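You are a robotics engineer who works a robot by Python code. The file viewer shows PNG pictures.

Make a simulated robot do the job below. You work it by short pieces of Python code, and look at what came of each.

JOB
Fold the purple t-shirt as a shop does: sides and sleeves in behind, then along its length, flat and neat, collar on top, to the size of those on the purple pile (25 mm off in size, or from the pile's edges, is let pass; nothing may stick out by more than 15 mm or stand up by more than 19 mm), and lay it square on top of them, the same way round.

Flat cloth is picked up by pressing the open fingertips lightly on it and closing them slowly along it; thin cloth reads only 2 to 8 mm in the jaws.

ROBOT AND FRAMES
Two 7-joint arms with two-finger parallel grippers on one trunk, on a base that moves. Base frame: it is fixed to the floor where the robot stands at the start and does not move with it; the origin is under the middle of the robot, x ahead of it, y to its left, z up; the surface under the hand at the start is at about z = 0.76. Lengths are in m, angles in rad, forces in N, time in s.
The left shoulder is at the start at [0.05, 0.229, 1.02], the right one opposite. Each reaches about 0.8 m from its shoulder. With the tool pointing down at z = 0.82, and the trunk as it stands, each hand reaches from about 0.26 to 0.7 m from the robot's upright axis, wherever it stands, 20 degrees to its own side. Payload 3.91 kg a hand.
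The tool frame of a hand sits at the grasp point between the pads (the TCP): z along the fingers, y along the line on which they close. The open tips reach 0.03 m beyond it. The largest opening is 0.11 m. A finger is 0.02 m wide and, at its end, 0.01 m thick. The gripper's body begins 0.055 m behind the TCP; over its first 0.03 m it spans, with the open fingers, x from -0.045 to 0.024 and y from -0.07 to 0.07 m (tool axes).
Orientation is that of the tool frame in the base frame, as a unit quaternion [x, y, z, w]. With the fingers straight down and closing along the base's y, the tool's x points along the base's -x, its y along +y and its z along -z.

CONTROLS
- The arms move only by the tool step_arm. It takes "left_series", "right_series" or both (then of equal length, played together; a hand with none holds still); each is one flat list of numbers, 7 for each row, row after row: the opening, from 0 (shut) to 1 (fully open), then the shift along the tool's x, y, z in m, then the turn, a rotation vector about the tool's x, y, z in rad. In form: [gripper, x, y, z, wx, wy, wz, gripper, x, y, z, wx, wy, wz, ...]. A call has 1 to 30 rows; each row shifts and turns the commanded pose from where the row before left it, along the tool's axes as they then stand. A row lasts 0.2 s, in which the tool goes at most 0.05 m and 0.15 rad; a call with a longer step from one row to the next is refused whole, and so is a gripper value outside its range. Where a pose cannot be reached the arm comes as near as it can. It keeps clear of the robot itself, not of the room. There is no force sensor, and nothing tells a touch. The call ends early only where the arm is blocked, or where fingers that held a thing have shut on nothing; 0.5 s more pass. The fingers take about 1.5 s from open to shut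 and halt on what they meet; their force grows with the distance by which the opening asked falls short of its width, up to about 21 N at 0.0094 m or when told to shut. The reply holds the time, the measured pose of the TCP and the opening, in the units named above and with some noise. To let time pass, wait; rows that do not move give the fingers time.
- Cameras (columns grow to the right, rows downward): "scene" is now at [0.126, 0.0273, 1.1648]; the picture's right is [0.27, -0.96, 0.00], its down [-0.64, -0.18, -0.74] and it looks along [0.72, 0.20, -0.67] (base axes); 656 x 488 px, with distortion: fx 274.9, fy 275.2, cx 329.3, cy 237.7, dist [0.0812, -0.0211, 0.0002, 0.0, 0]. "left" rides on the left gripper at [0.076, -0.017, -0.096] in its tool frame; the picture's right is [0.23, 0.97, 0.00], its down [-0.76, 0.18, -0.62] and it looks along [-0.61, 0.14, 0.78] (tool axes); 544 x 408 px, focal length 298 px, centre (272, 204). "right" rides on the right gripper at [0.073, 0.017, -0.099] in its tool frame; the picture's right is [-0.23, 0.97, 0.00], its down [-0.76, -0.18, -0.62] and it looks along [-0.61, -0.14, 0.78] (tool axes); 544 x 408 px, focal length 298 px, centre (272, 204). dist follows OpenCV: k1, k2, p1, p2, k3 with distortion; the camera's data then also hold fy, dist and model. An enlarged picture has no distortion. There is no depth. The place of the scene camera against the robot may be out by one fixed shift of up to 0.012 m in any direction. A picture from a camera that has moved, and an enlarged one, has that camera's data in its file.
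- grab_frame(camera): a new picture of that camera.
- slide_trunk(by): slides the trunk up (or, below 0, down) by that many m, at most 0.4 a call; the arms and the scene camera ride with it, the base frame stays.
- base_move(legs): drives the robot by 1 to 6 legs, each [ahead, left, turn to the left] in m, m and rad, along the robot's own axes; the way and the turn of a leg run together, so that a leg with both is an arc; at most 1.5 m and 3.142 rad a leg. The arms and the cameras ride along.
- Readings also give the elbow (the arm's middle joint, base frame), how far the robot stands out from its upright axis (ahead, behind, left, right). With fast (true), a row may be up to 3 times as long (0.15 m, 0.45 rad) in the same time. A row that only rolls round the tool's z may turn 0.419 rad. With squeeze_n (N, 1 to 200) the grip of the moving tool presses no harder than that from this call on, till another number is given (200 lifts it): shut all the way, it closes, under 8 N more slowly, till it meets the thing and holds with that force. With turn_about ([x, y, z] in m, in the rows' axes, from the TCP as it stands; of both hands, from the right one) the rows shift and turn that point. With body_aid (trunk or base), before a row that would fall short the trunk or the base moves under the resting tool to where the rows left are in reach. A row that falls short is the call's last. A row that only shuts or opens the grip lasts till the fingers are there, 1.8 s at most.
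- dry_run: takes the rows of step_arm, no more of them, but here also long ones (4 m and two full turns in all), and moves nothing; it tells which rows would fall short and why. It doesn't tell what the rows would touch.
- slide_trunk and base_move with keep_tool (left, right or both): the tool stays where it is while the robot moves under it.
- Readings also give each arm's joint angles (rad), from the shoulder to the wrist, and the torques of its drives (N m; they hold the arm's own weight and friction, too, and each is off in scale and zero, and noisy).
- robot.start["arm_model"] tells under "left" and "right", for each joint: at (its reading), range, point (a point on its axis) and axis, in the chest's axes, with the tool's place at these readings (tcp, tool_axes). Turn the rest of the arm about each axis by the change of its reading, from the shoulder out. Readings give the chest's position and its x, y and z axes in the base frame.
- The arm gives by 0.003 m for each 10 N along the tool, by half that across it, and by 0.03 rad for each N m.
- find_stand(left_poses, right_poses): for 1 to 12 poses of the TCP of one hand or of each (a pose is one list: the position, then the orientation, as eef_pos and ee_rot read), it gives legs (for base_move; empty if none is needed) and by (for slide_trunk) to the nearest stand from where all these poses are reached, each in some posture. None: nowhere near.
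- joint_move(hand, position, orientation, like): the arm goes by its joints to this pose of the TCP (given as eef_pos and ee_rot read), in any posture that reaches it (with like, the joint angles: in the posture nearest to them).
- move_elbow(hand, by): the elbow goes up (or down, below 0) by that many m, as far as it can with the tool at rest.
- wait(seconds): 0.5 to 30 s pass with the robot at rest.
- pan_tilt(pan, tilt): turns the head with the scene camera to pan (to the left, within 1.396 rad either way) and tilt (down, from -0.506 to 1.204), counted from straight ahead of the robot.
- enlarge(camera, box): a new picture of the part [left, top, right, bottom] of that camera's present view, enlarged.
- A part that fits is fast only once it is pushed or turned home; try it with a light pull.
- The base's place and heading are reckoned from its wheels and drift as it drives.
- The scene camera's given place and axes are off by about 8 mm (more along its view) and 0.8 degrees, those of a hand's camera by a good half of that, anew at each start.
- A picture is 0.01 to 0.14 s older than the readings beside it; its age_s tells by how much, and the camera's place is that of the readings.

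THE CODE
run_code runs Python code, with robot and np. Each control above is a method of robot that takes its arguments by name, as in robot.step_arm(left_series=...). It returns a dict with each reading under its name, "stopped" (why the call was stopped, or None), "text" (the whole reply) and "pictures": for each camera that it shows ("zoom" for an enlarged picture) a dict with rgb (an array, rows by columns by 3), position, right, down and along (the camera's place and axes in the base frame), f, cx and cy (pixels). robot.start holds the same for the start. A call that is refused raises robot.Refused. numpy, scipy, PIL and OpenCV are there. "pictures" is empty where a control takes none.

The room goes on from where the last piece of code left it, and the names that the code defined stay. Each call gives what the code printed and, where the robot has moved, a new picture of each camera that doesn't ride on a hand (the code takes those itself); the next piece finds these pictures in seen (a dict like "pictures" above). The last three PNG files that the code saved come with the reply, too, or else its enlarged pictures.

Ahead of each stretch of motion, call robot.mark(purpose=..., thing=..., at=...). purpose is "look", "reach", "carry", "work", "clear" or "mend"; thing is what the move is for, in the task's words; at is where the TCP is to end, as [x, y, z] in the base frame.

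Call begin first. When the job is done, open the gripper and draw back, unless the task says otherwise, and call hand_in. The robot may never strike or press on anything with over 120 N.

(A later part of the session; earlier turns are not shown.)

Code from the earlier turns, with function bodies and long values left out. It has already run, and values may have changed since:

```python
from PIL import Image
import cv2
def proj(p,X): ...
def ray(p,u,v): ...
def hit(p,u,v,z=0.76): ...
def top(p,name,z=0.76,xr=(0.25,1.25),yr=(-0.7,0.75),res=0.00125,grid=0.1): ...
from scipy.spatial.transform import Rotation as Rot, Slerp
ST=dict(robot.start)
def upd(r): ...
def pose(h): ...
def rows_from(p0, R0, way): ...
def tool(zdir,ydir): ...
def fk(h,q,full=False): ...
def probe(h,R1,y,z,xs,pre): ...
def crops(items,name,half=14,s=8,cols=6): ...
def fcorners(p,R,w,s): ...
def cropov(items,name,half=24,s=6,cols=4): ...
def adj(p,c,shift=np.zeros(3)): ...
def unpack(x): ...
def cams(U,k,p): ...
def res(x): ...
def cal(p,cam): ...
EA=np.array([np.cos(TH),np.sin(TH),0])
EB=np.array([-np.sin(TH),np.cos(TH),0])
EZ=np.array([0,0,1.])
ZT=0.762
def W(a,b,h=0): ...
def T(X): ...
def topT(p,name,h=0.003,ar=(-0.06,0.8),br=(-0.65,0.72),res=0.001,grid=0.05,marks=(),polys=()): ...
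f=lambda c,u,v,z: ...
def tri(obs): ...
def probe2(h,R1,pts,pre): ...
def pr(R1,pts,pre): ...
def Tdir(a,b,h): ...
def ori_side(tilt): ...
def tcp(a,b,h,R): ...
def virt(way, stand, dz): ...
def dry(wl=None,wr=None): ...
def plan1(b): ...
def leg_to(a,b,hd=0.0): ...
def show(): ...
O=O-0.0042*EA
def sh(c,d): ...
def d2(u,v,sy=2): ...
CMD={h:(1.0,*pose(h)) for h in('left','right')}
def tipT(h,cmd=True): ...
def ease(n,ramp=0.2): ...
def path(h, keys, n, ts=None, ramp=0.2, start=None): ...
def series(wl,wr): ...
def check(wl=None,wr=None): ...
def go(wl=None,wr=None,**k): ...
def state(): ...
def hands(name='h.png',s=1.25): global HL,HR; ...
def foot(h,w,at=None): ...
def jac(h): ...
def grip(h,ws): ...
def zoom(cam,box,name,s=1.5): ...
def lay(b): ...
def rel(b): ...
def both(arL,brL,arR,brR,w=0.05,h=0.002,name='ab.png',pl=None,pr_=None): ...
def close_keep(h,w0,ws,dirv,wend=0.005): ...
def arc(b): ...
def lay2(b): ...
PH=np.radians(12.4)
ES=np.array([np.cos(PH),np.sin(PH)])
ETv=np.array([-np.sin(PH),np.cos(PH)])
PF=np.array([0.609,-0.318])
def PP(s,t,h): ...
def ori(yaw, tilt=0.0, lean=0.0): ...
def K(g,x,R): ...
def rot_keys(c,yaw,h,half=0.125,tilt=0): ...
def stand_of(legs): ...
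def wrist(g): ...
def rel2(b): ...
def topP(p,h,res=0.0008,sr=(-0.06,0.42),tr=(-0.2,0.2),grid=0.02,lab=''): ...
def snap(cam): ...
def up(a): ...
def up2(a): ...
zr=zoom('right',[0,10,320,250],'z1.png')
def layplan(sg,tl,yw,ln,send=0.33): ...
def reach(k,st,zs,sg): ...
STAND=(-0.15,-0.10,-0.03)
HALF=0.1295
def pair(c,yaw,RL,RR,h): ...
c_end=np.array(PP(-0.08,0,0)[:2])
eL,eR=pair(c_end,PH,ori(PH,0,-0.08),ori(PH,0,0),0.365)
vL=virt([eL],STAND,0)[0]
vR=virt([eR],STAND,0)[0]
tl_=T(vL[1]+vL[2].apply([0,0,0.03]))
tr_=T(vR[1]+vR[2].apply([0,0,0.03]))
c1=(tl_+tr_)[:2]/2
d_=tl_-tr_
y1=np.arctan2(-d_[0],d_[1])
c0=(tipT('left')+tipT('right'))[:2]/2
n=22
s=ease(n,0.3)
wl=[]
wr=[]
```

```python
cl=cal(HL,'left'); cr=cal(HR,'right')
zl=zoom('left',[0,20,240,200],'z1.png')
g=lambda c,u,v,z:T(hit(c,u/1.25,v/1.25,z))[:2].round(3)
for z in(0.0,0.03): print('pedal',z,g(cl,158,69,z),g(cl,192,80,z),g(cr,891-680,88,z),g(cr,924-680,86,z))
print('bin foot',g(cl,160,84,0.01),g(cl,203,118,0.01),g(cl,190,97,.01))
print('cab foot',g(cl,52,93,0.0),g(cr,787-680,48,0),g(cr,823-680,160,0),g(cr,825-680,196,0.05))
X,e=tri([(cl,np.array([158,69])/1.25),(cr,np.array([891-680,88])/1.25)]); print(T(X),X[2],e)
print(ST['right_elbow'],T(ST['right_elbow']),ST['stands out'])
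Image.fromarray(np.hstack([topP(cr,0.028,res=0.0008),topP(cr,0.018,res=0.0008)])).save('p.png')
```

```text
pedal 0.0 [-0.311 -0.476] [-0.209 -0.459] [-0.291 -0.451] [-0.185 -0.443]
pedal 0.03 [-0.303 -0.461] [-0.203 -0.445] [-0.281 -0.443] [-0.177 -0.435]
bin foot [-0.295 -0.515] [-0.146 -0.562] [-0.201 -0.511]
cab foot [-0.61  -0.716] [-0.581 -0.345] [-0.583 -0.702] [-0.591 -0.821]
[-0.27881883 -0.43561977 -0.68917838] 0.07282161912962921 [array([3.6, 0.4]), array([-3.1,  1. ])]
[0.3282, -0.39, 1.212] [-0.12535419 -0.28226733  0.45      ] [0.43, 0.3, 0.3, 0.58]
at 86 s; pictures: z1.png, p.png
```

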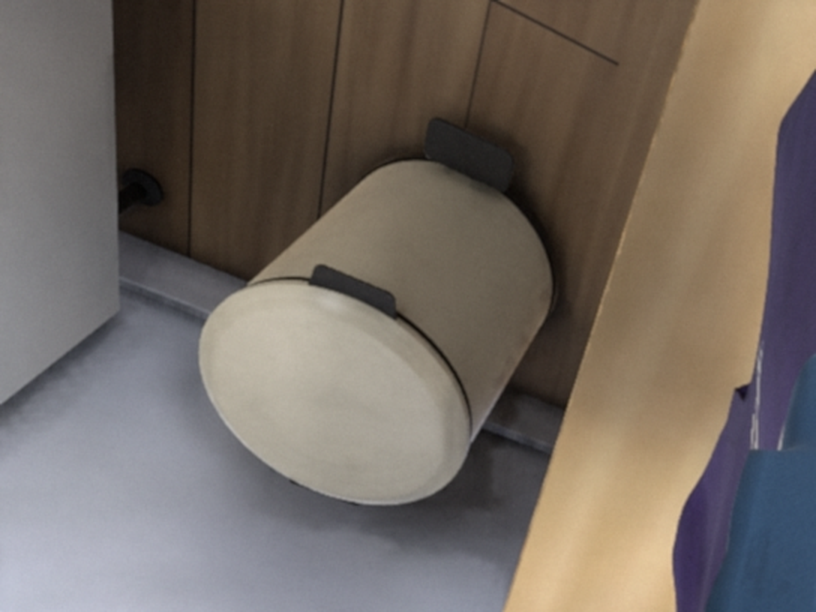

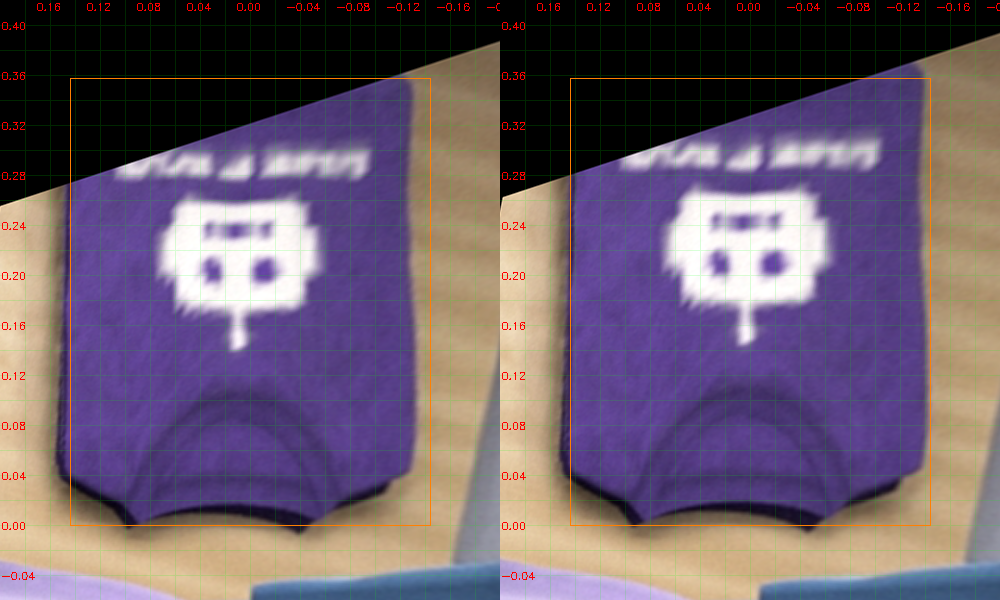

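```python
def resync(before):
    # carry the commanded poses along with a move of base or trunk
    (x0,y0,t0),z0=before; x1,y1,t1=ST['robot x, y, heading']; z1=ST['chest position'][2]; Rz=Rot.from_euler('z',t1-t0)
    for h in CMD:
        g,p,R=CMD[h]; CMD[h]=(g,Rz.apply(p-[x0,y0,z0])+[x1,y1,z1],Rz*R)
bef=(tuple(ST['robot x, y, heading']),ST['chest position'][2])
L=leg_to(-0.152,-0.098,-0.03); print(L)
r=upd(robot.base_move(legs=[L])); print(r['stopped']); resync(bef)
r=upd(robot.pan_tilt(pan=-0.5,tilt=0.8))
show(); state(); hands(); P6=snap('scene')
topT(cal(P6,'scene'),'t0.png',h=0.0,ar=(-0.05,0.8),br=(-0.7,0.2),res=0.0009)
```

```text
[0.09531083037534654, -0.33122472888490245, -0.03228369045049617]
None
t 90.9 robot [-0.1529 -0.0882] -0.0187 chest z 1.1192
left tip [ 0.1511 -0.2714  0.3647] w 0.0077 q [2.07, -0.267, -1.306, 1.258, 1.977, -1.745, 0.319] tau [10.9, 5.2, 5.9, -1.87, 0.12, -0.1, -0.1]
right tip [ 0.2081 -0.5238  0.364 ] w 0.0065 q [2.628, 1.253, -2.115, 1.672, -1.215, 2.011, -1.408] tau [8.87, -8.26, 5.26, -1.89, -0.16, 0.01, 0.07]
left cmd [ 0.1527 -0.2708  0.3649] meas [ 0.1511 -0.2714  0.3647] dR [ 0.     0.002 -0.003] w 0.0077 q [2.07, -0.267, -1.306, 1.258, 1.977, -1.745, 0.319] tau [10.9, 5.2, 5.9, -1.87, 0.12, -0.1, -0.1]
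right cmd [ 0.2111 -0.5231  0.3649] meas [ 0.2081 -0.5238  0.364 ] dR [0.    0.    0.001] w 0.0065 q [2.628, 1.253, -2.115, 1.672, -1.215, 2.011, -1.408] tau [8.87, -8.26, 5.26, -1.89, -0.16, 0.01, 0.07]
at 91 s; pictures: scene, h.png, t0.png
```

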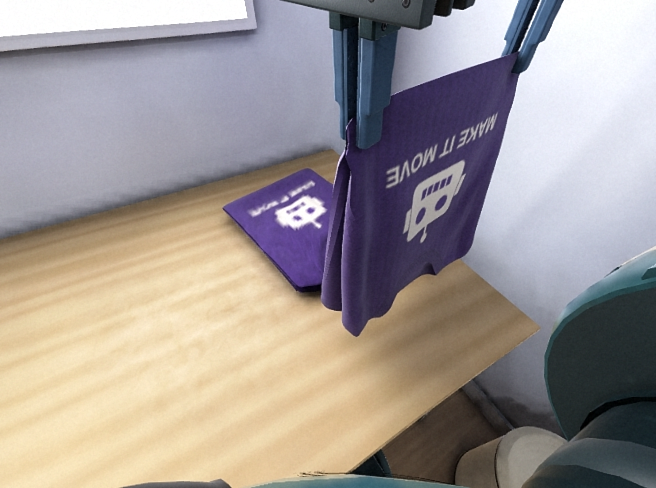

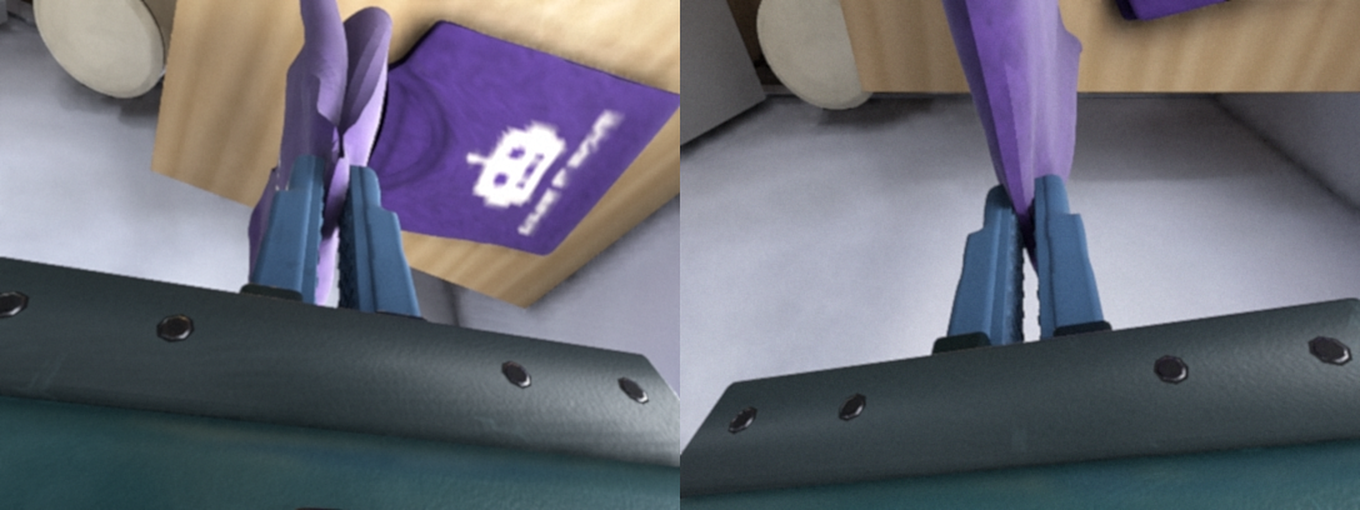

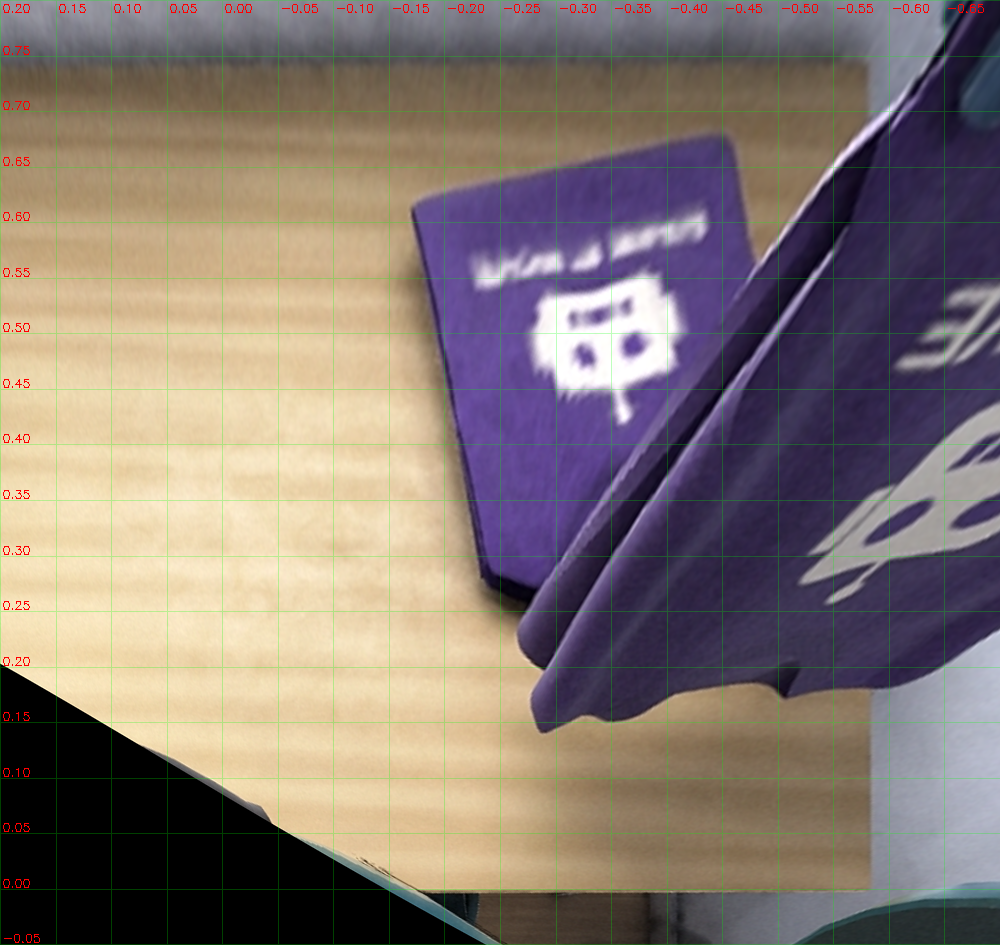

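```python
Z6=zoom('scene',[205,135,385,310],'z1.png')
ZL=zoom('left',[290,0,544,250],'z2.png')
Image.fromarray(np.hstack([topP(cal(Z6,'scene'),0.028,res=0.0008),topP(cal(ZL,'left'),0.028,res=0.0008)])).save('p.png')
c6=cal(P6,'scene'); cl=cal(HL,'left')
for n,o in {'tabBR':[(c6,(331,148.5)),(cl,(527/1.25,309/1.25))],'tabFR':[(c6,(539,326.5)),(cl,(150/1.25,169/1.25))]}.items():
    print(n,[T(hit(c,*uv,ZT)).round(4) for c,uv in o])
```

```text
tabBR [array([ 0.7439, -0.578 ,  0.    ]), array([ 0.7291, -0.575 ,  0.    ])]
tabFR [array([ 0.0016, -0.582 ,  0.    ]), array([-0.0096, -0.583 ,  0.    ])]
at 91 s; pictures: z1.png, z2.png, p.png
```

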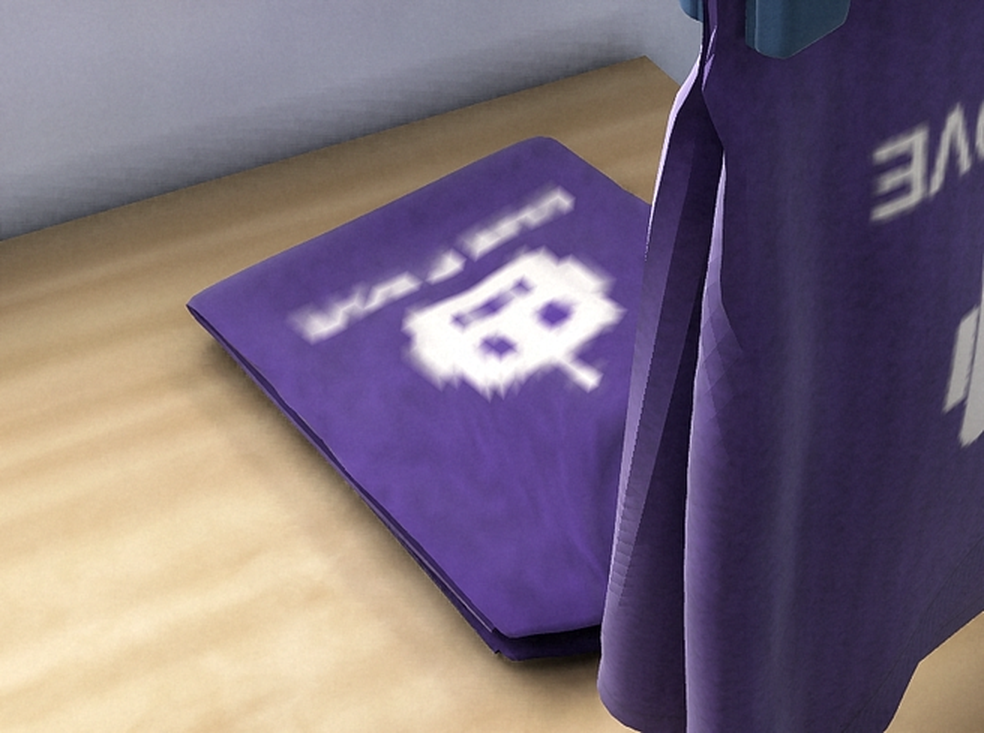

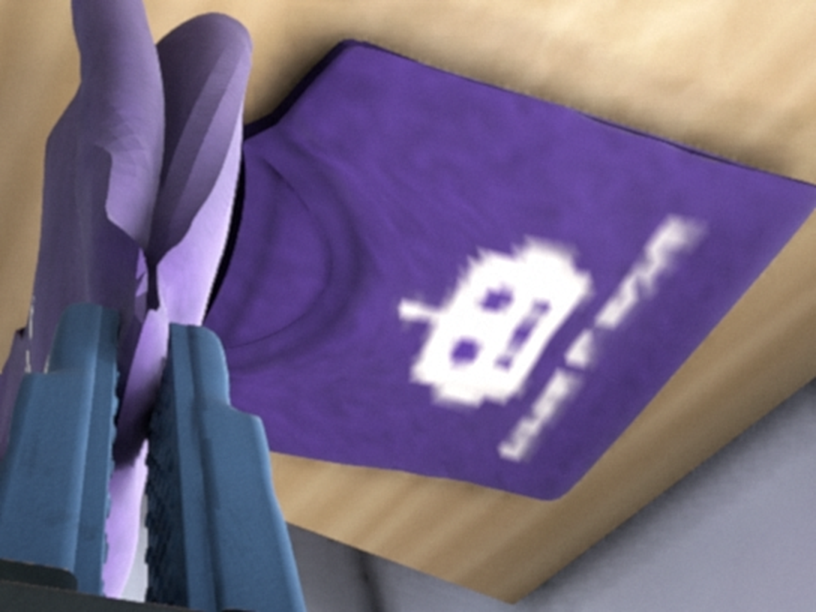

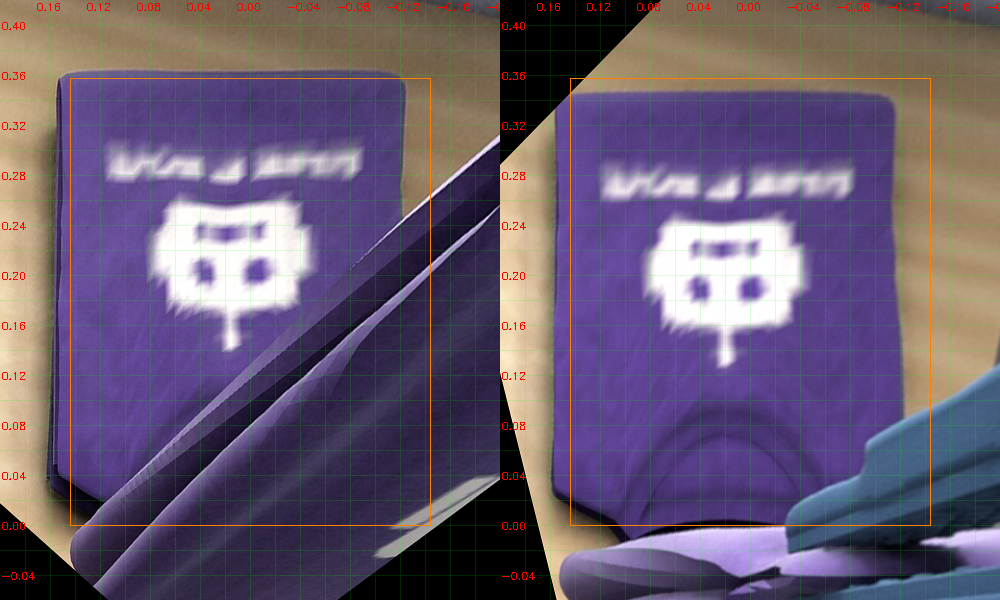

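```python
PF=PF+0.016*ETv-0.002*ES
def TP(x):
    d=np.array(x[:2])-PF; return np.array([d@ES+0.358,d@ETv,x[2]])
print(TP(tipT('left')),TP(tipT('right')))
TL=0.68
def lk(sg,s_,h_,f,g=0,tl=None):
    yw,ln=((0.05,-0.15) if sg>0 else (0.13,-0.05))
    R=ori(PH+(yw-PH)*f,TL*f if tl is None else tl,ln*(0.5+0.5*f) if sg>0 else ln*f); return (g,PP(s_,sg*HALF,h_),R)
k1=[(-0.02,0.327,0.12),(0.05,0.277,0.3),(0.13,0.213,0.52)]
wl=path('left',[lk(1,*k) for k in k1],18); wr=path('right',[lk(-1,*k) for k in k1],18)
if check(wl,wr):
    go(wl,wr); state(); hands(); zoom('scene',[205,100,485,360],'z1.png',1.7);
```

```text
[-0.07554804  0.12811384  0.3649    ] [-0.07262562 -0.13086968  0.3649    ]
left_series 18 max step 0.0163 0.025
right_series 18 max step 0.0161 0.024
every row is in reach
left cmd [ 0.3531 -0.2253  0.213 ] meas [ 0.351  -0.2249  0.2132] dR [ 0.001  0.003 -0.003] w 0.0077 q [1.813, -0.108, -1.676, 1.278, 1.491, -1.391, -0.031] tau [14.61, 2.66, 6.04, -1.34, -0.31, -0.18, -0.07]
right cmd [ 0.4087 -0.4782  0.213 ] meas [ 0.4061 -0.4787  0.2122] dR [-0.002  0.003  0.003] w 0.0065 q [2.08, 1.035, -2.103, 1.508, -1.415, 1.166, -1.337] tau [12.79, -3.68, 6.09, -2.08, -0.32, -0.37, 0.02]
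at 96 s; pictures: scene, h.png, z1.png
```

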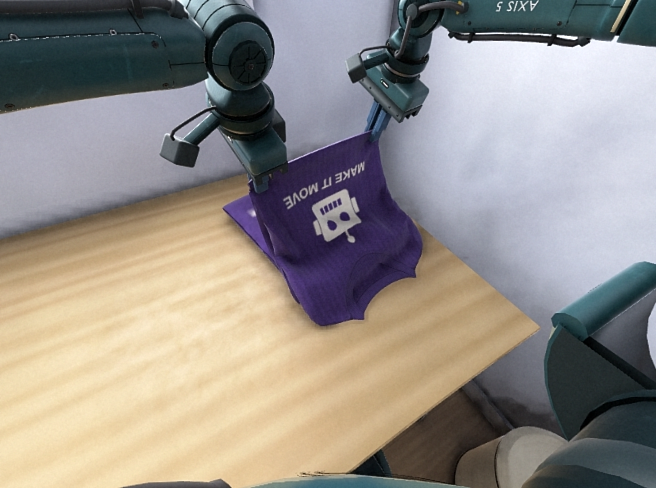

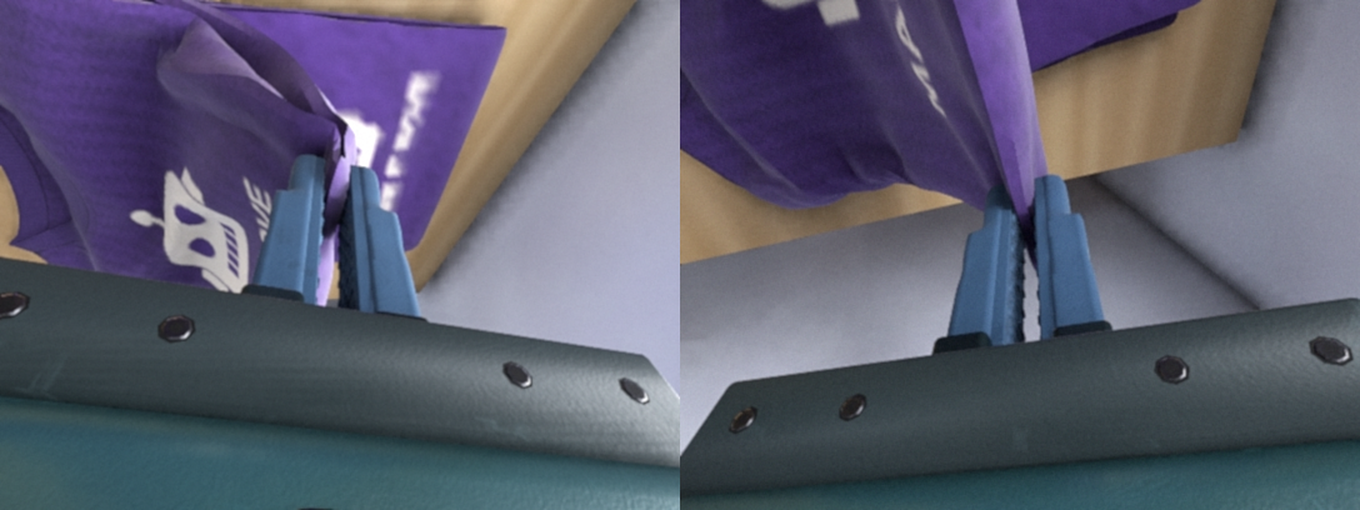

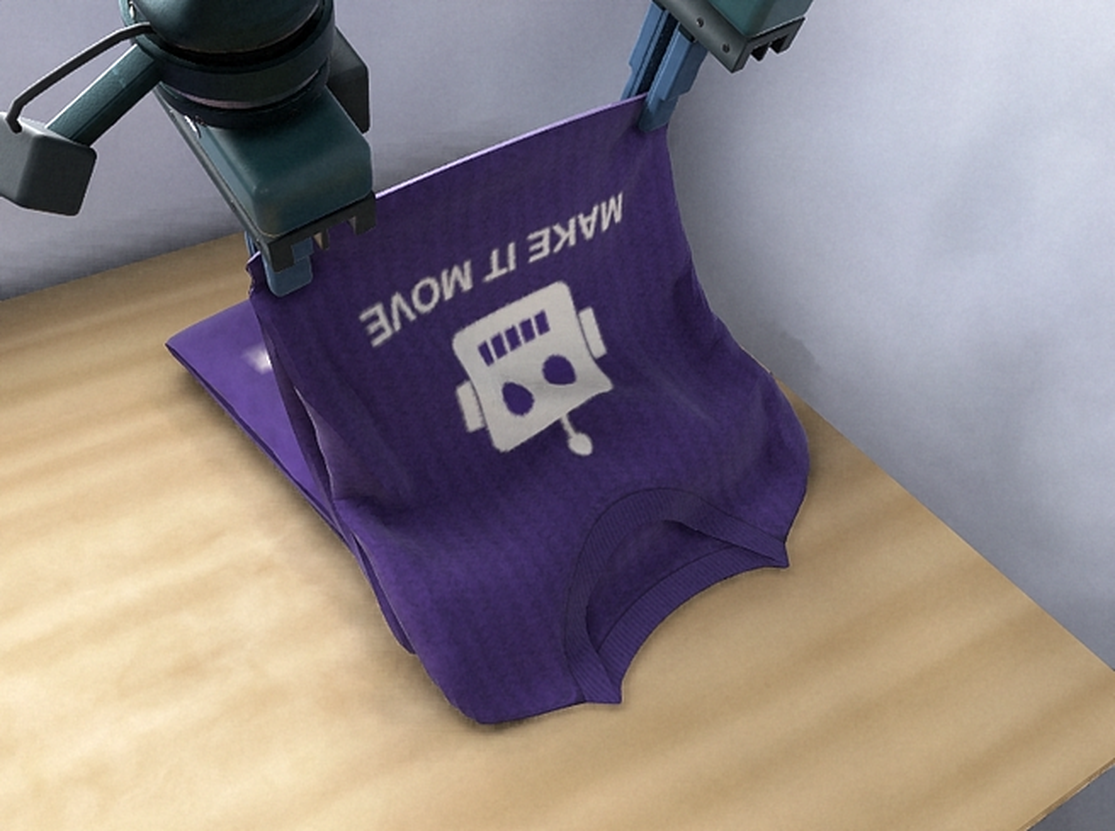

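```python
zoom('scene',[255,215,385,335],'z1.png',1.7); zoom('left',[0,0,300,225],'z2.png',1.5); zoom('right',[0,0,330,225],'z3.png',1.5);
```

```text
at 96 s; pictures: z1.png, z2.png, z3.png
```

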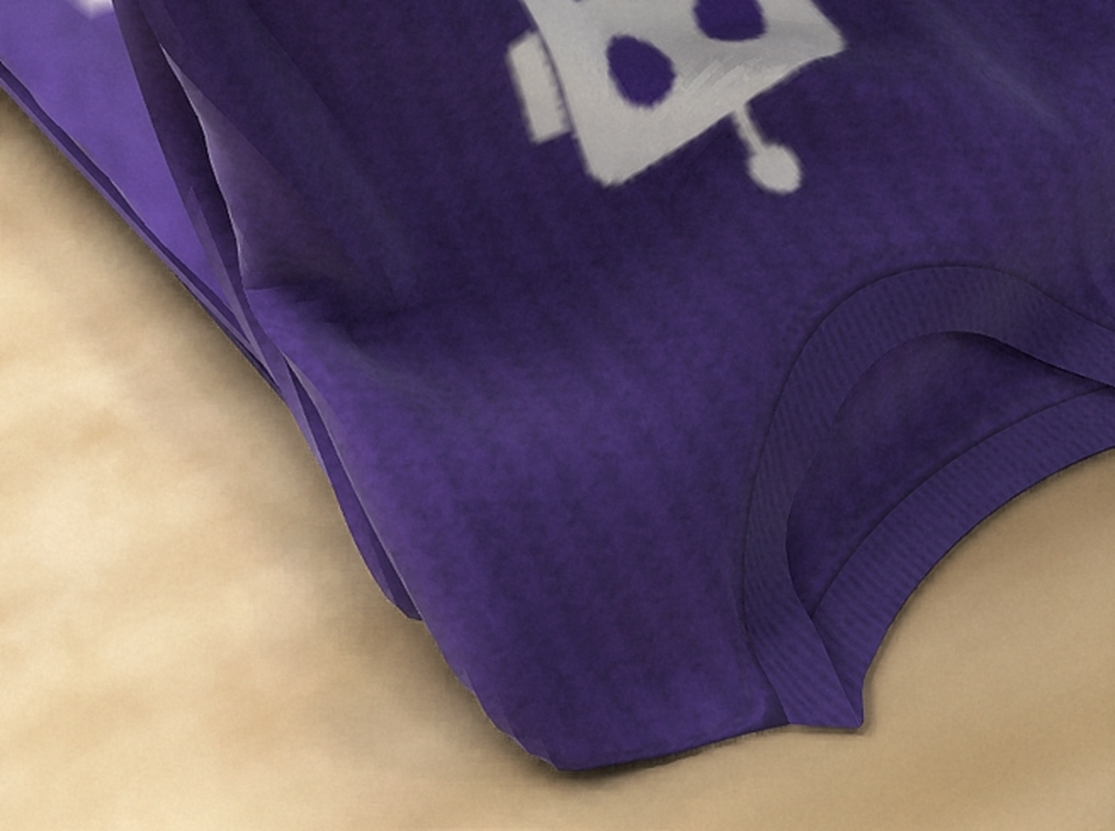

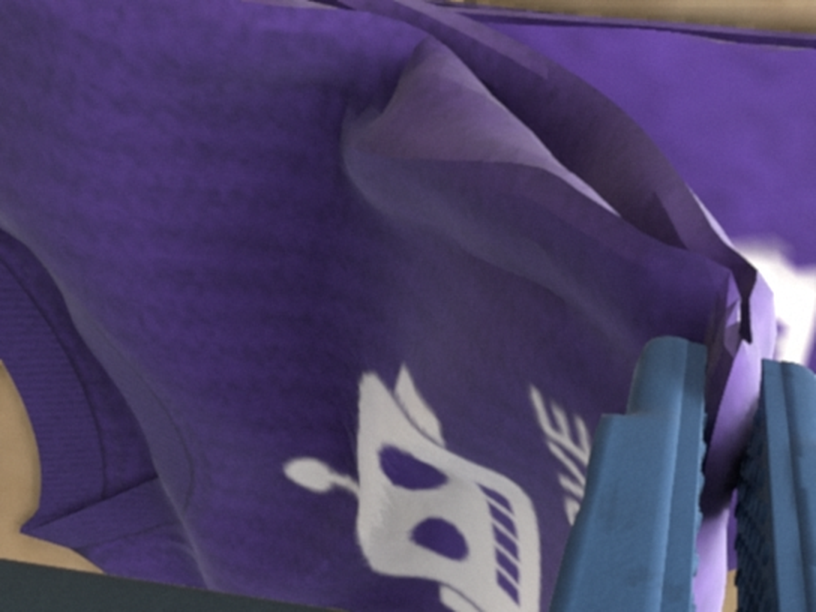

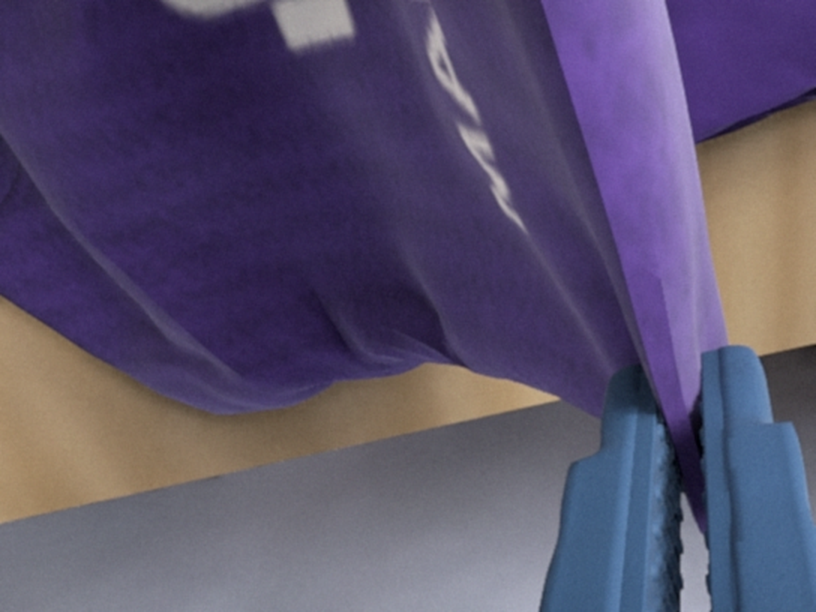

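```python
for h in CMD:
    g,p,R=CMD[h]; d=pose(h)[0]-p; d[2]=0; CMD[h]=(g,p+0.8*d,R)
for tl in(0.68,0.75,0.82):
  for dz in (0,-0.08):
    ks=lambda sg:[K(*lk(sg,0.22,0.14,0.8)),K(*lk(sg,0.33,0.06,1,tl=tl)),K(*lk(sg,0.365,0.068,1,tl=tl+0.22)),K(*lk(sg,0.37,0.11,1,tl=tl+0.25))]
    sh_=lambda w:[(g,p-[0,0,dz],R) for g,p,R in w]
    print(tl,dz,dry(sh_(ks(1)),sh_(ks(-1)))[:420].replace('\n',' | '))
P7=snap('scene')
Image.fromarray(np.hstack([topP(cal(P7,'scene'),0.01,sr=(-0.14,0.34)),topP(cal(P7,'scene'),0.045,sr=(-0.14,0.34))])).save('p.png')
```

```text
0.68 0 every row is in reach
0.68 -0.08 every row is in reach
0.75 0 every row is in reach
0.75 -0.08 every row is in reach
0.82 0 every row is in reach
0.82 -0.08 every row is in reach
at 96 s; pictures: scene, p.png
```

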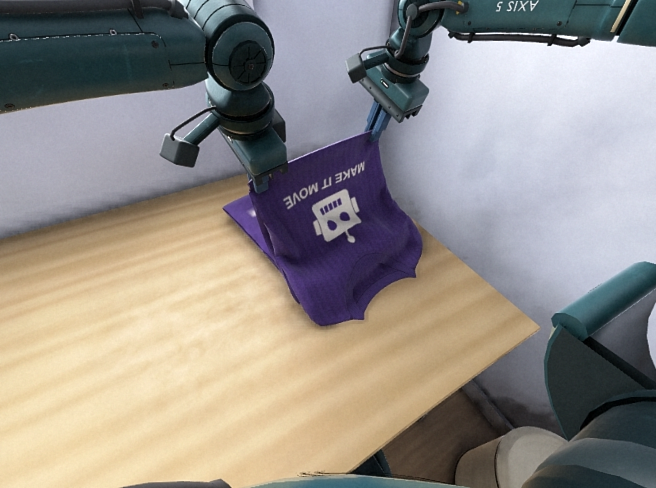

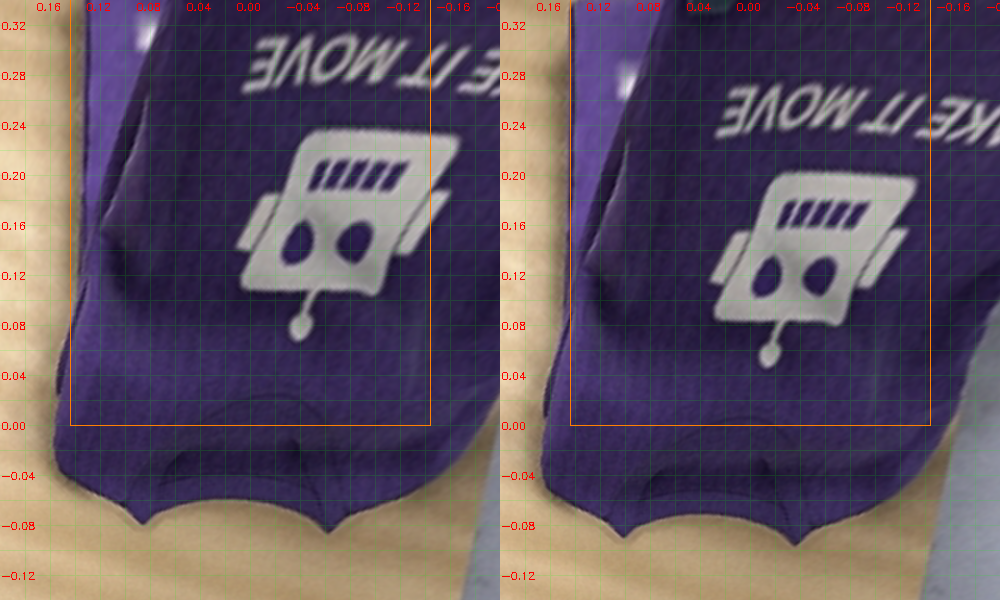

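```python
k2=[(0.22,0.143,0.78),(0.305,0.074,1.0)]
wl=path('left',[lk(1,*k) for k in k2],15); wr=path('right',[lk(-1,*k) for k in k2],15)
if check(wl,wr):
    go(wl,wr); state(); hands(); Z7=zoom('scene',[195,130,445,318],'z1.png',1.9)
    Image.fromarray(np.hstack([topP(cal(Z7,'scene'),0.035),topP(cal(Z7,'scene'),0.055)])).save('p.png')
```

```text
left_series 15 max step 0.0175 0.028
right_series 15 max step 0.0175 0.027
every row is in reach
left cmd [ 0.524  -0.1877  0.074 ] meas [ 0.5236 -0.1872  0.0747] dR [ 0.002  0.002 -0.002] w 0.0074 q [1.485, -0.171, -1.908, 0.771, 1.117, -0.855, -0.302] tau [17.4, 1.84, 3.89, -1.34, -0.55, -0.06, -0.04]
right cmd [ 0.5797 -0.4407  0.074 ] meas [ 0.5787 -0.4407  0.074 ] dR [ 0.004  0.001 -0.002] w 0.0065 q [1.546, 0.588, -2.016, 0.838, -1.419, 0.552, -1.403] tau [18.79, 1.5, 4.0, -2.38, -0.29, -0.83, 0.07]
at 99 s; pictures: scene, h.png, z1.png, p.png
```

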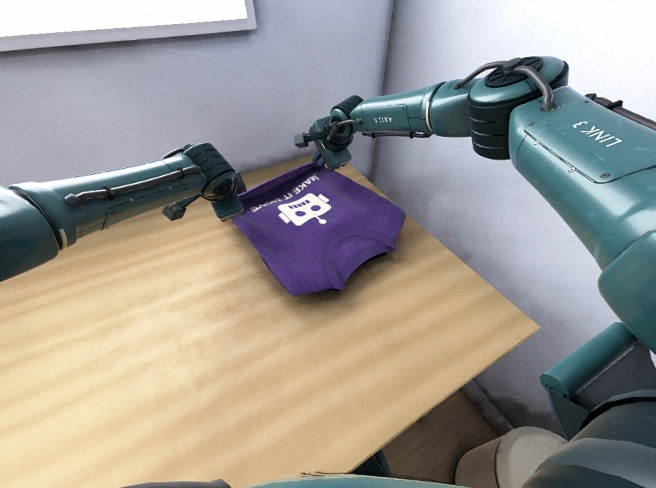

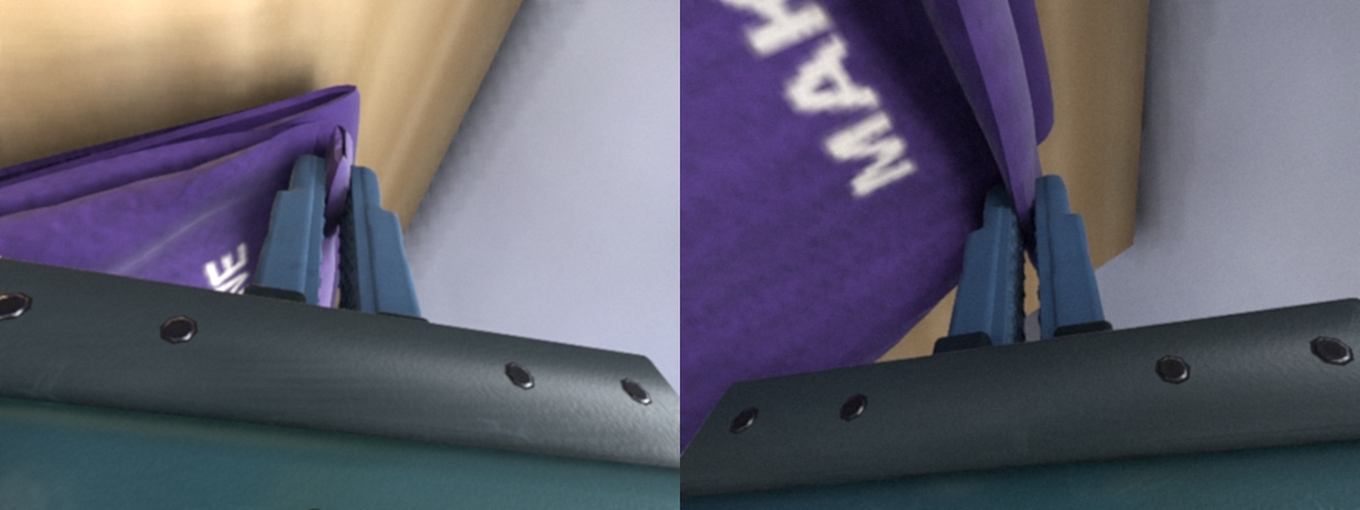

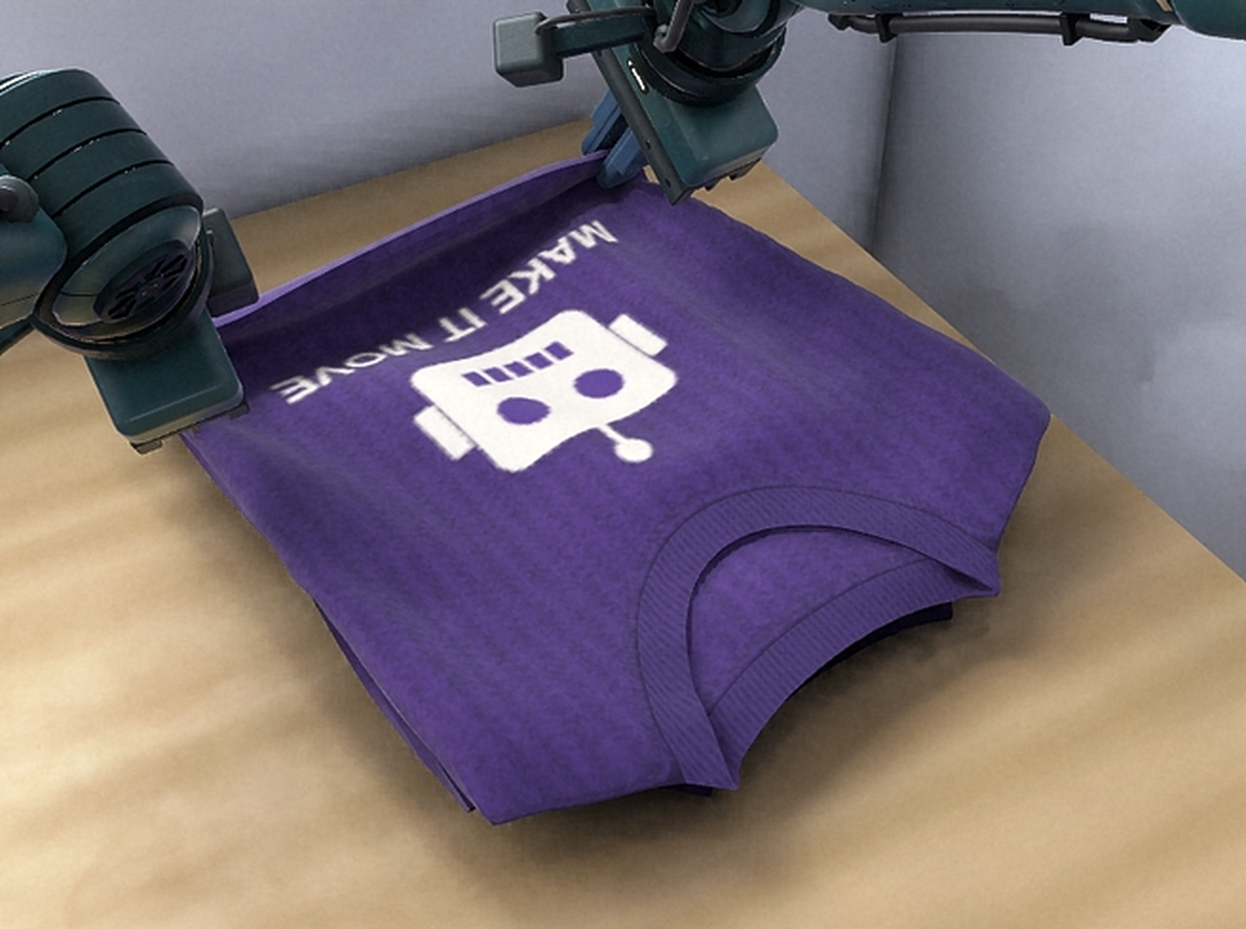

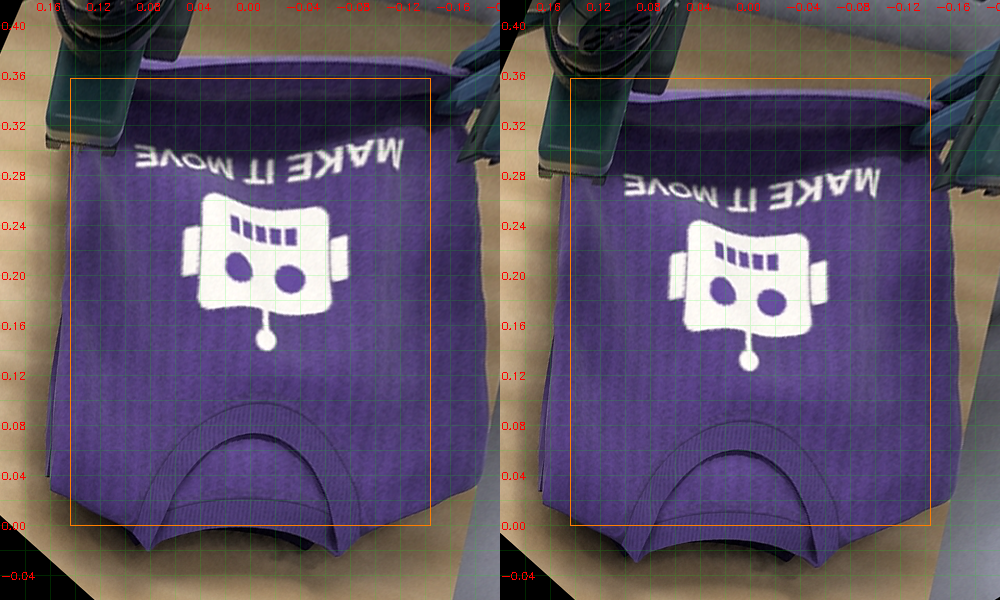

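```python
Z7a=Z7
def lk2(sg,s_,h_,tl,ln,yw=None,g=0,t0=0.0,half=None):
    # ln>0: fingertips lean in toward the shirt's middle, turning about the top of the pinched crest
    yw=PH if yw is None else yw; half=HALF if half is None else half
    R=ori(yw,tl,-sg*ln); x=np.array(PP(s_,t0+sg*(half-0.022*np.sin(ln)),h_)); return (g,x,R)
kk=[(0.24,0.14,0.54,0.8),(0.14,0.25,0.32,0.5),(0.06,0.345,0.16,0.2),(0.0,0.385,0.1,0.0)]
wl=path('left',[lk2(1,s_,h_,tl,0.08+0.06*f,PH+(0.05-PH)*f) for s_,h_,tl,f in kk],24)
wr=path('right',[lk2(-1,s_,h_,tl,-0.04*f,PH+(0.13-PH)*f) for s_,h_,tl,f in kk],24)
ex=lambda sg:[K(*lk2(sg,-0.05,0.375,0.1,0.4)),K(*lk2(sg,0.05,0.29,0.15,0.4)),K(*lk2(sg,0.2,0.17,0.45,0.35)),K(*lk2(sg,0.33,0.06,0.72,0.1,0.1))]
print(dry(wl[5::6]+ex(1),wr[5::6]+ex(-1)))
if check(wl,wr):
    robot.mark(purpose="mend",thing="purple t-shirt, lift again to bring the side folds in",at=wr[-1][1].round(3).tolist())
    go(wl,wr); state(); hands(); Zb=zoom('scene',[240,100,540,350],'z1.png',1.8); HLb,HRb=HL,HR
```

```text
every row is in reach
left_series 24 max step 0.0213 0.034
right_series 24 max step 0.0213 0.032
every row is in reach
left cmd [ 0.2265 -0.2549  0.385 ] meas [ 0.2265 -0.2553  0.3849] dR [ 0.     0.005 -0.005] w 0.0074 q [2.101, -0.255, -1.358, 1.072, 1.892, -1.794, 0.084] tau [12.23, 5.04, 5.48, -1.74, 0.08, -0.13, 0.03]
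right cmd [ 0.2818 -0.5062  0.385 ] meas [ 0.2816 -0.5063  0.3844] dR [-0.004  0.     0.008] w 0.0065 q [2.464, 1.082, -2.005, 1.459, -1.223, 1.876, -1.442] tau [10.93, -7.02, 5.5, -1.65, -0.07, -0.04, 0.01]
at 106 s; pictures: scene, h.png, z1.png
```

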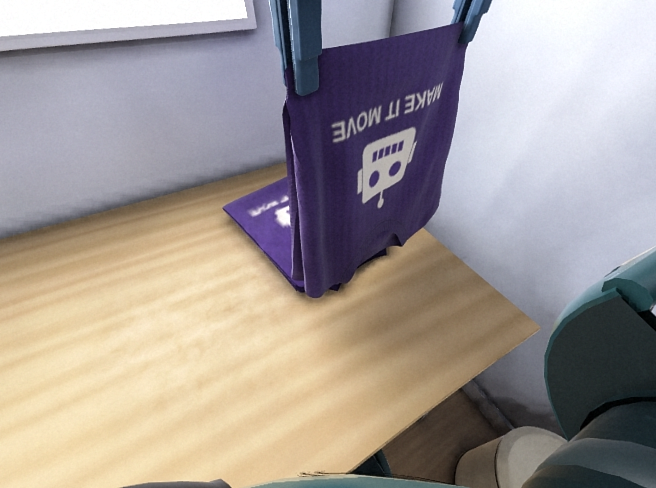

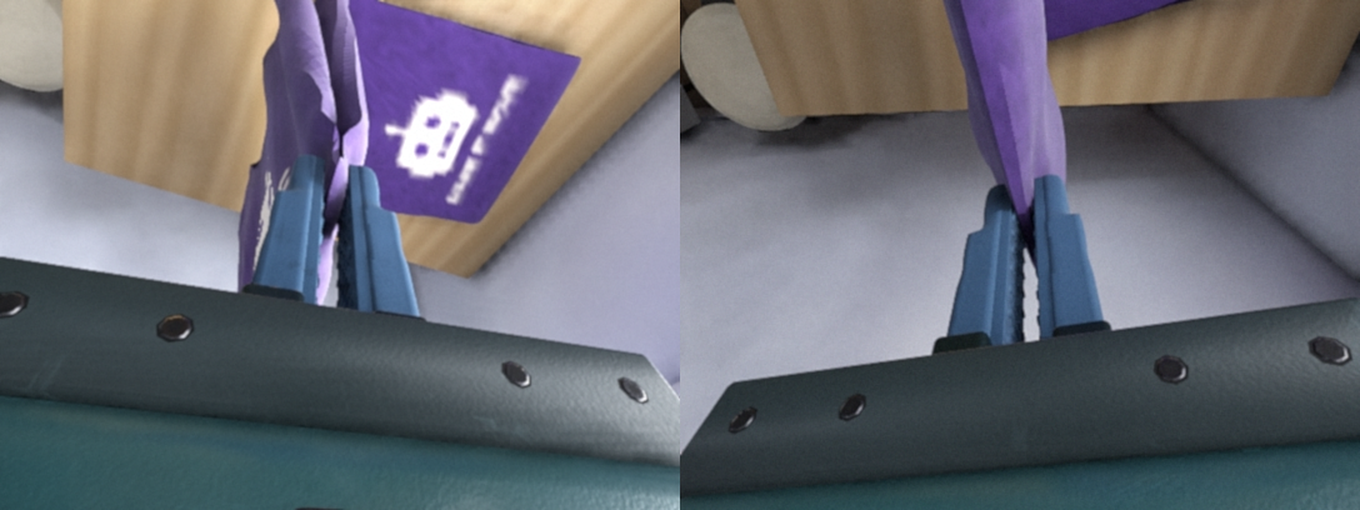

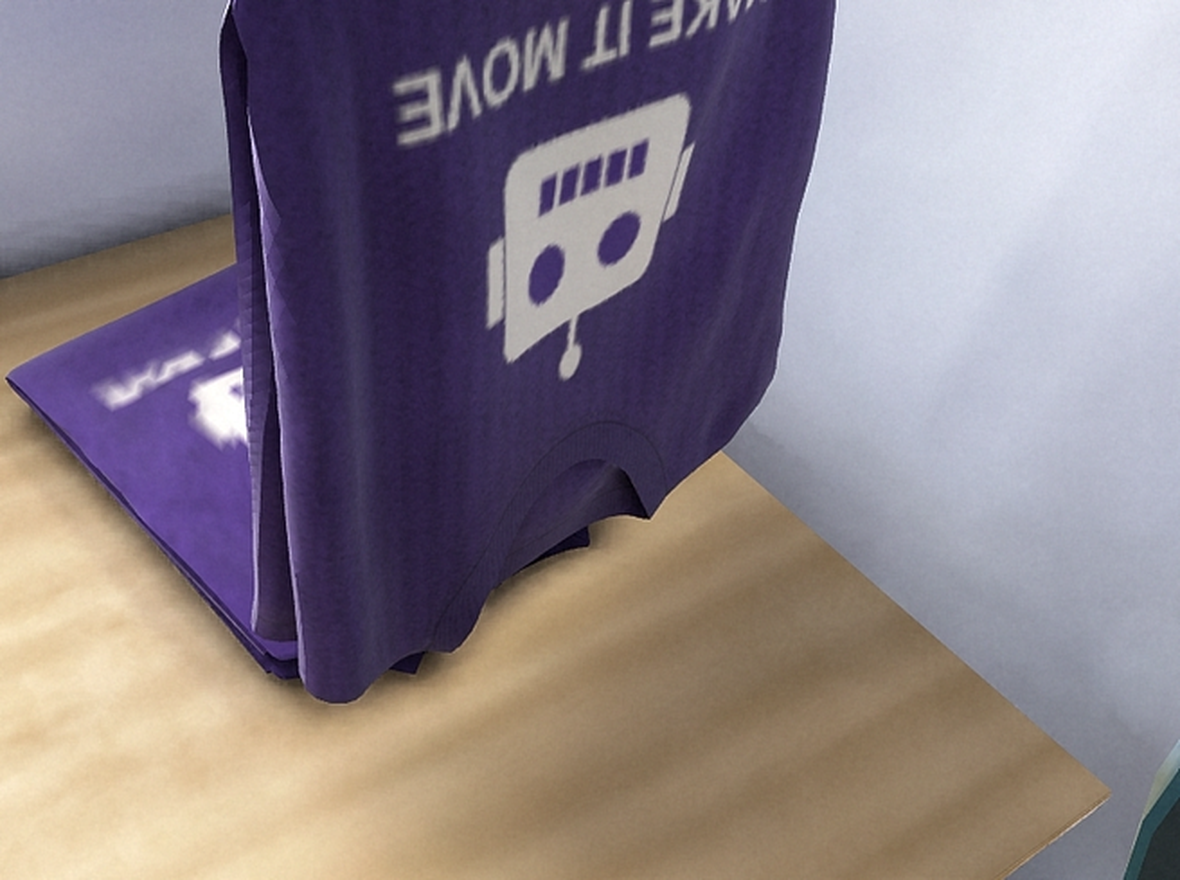

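```python
def front(p,s0,hr=(0.0,0.43),tr=(-0.2,0.2),res=0.0008,lab=''):
    H=np.arange(hr[1],hr[0],-res); Tt=np.arange(tr[1],tr[0],-res); A,B=np.meshgrid(H,Tt,indexing='ij')
    ab=PF+(s0-0.358)*ES+B[...,None]*ETv
    X=O+ab[...,:1]*EA+ab[...,1:]*EB+(ZT+A[...,None])*EZ
    uv=proj(p,X).astype(np.float32); im=cv2.remap(p['rgb'],uv[...,0],uv[...,1],cv2.INTER_CUBIC)
    im=(255*(im/255.)**0.7).astype(np.uint8)
    px=lambda h,t:(int(round((tr[1]-t)/res)),int(round((hr[1]-h)/res))); ov=im.copy()
    for h in np.arange(0,hr[1],0.02): cv2.line(ov,px(h,tr[1]),px(h,tr[0]),(0,255,0),1)
    for t in np.arange(tr[0],tr[1],0.02): cv2.line(ov,px(hr[0],t),px(hr[1],t),(0,255,0),1)
    im=cv2.addWeighted(ov,0.15,im,0.85,0)
    for h in np.arange(0,hr[1],0.04): cv2.putText(im,f'{h:.2f}',(1,px(h,0)[1]+4),0,0.35,(255,0,0),1)
    for t in np.arange(tr[0],tr[1],0.04): cv2.putText(im,f'{t:.2f}',(px(0,t)[0]-14,10),0,0.35,(255,0,0),1)
    cv2.putText(im,lab,(40,im.shape[0]-8),0,0.5,(255,255,0),1); return im
Pb=snap('scene')
wl=path('left',[lk2(1,-0.03,0.385,0.08,0.38)],10); wr=path('right',[lk2(-1,-0.03,0.385,0.08,0.38)],10)
if check(wl,wr):
    robot.mark(purpose="mend",thing="purple t-shirt, lean the held fold to swing the sides in",at=wr[-1][1].round(3).tolist())
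    go(wl,wr); state(); hands(); Pa=snap('scene'); Za=zoom('scene',[240,20,560,350],'z1.png',1.8)
    Image.fromarray(np.hstack([front(cal(Pb,'scene'),-0.012,lab='before'),front(cal(Pa,'scene'),-0.042,lab='after')])).save('p.png')
```

```text
left_series 10 max step 0.0034 0.035
right_series 10 max step 0.0034 0.044
every row is in reach
left cmd [ 0.1986 -0.2676  0.385 ] meas [ 0.1981 -0.268   0.3847] dR [-0.002  0.006  0.001] w 0.0074 q [2.028, -0.07, -1.286, 1.456, 1.824, -1.511, 0.281] tau [11.44, 4.24, 6.28, -2.18, -0.01, 0.27, -0.02]
right cmd [ 0.2507 -0.5046  0.385 ] meas [ 0.2504 -0.5047  0.3844] dR [-0.002 -0.003  0.003] w 0.0065 q [2.431, 1.18, -1.99, 1.335, -0.941, 1.944, -1.517] tau [9.94, -7.98, 5.07, -1.2, 0.36, -0.09, 0.07]
at 110 s; pictures: scene, h.png, z1.png, p.png
```

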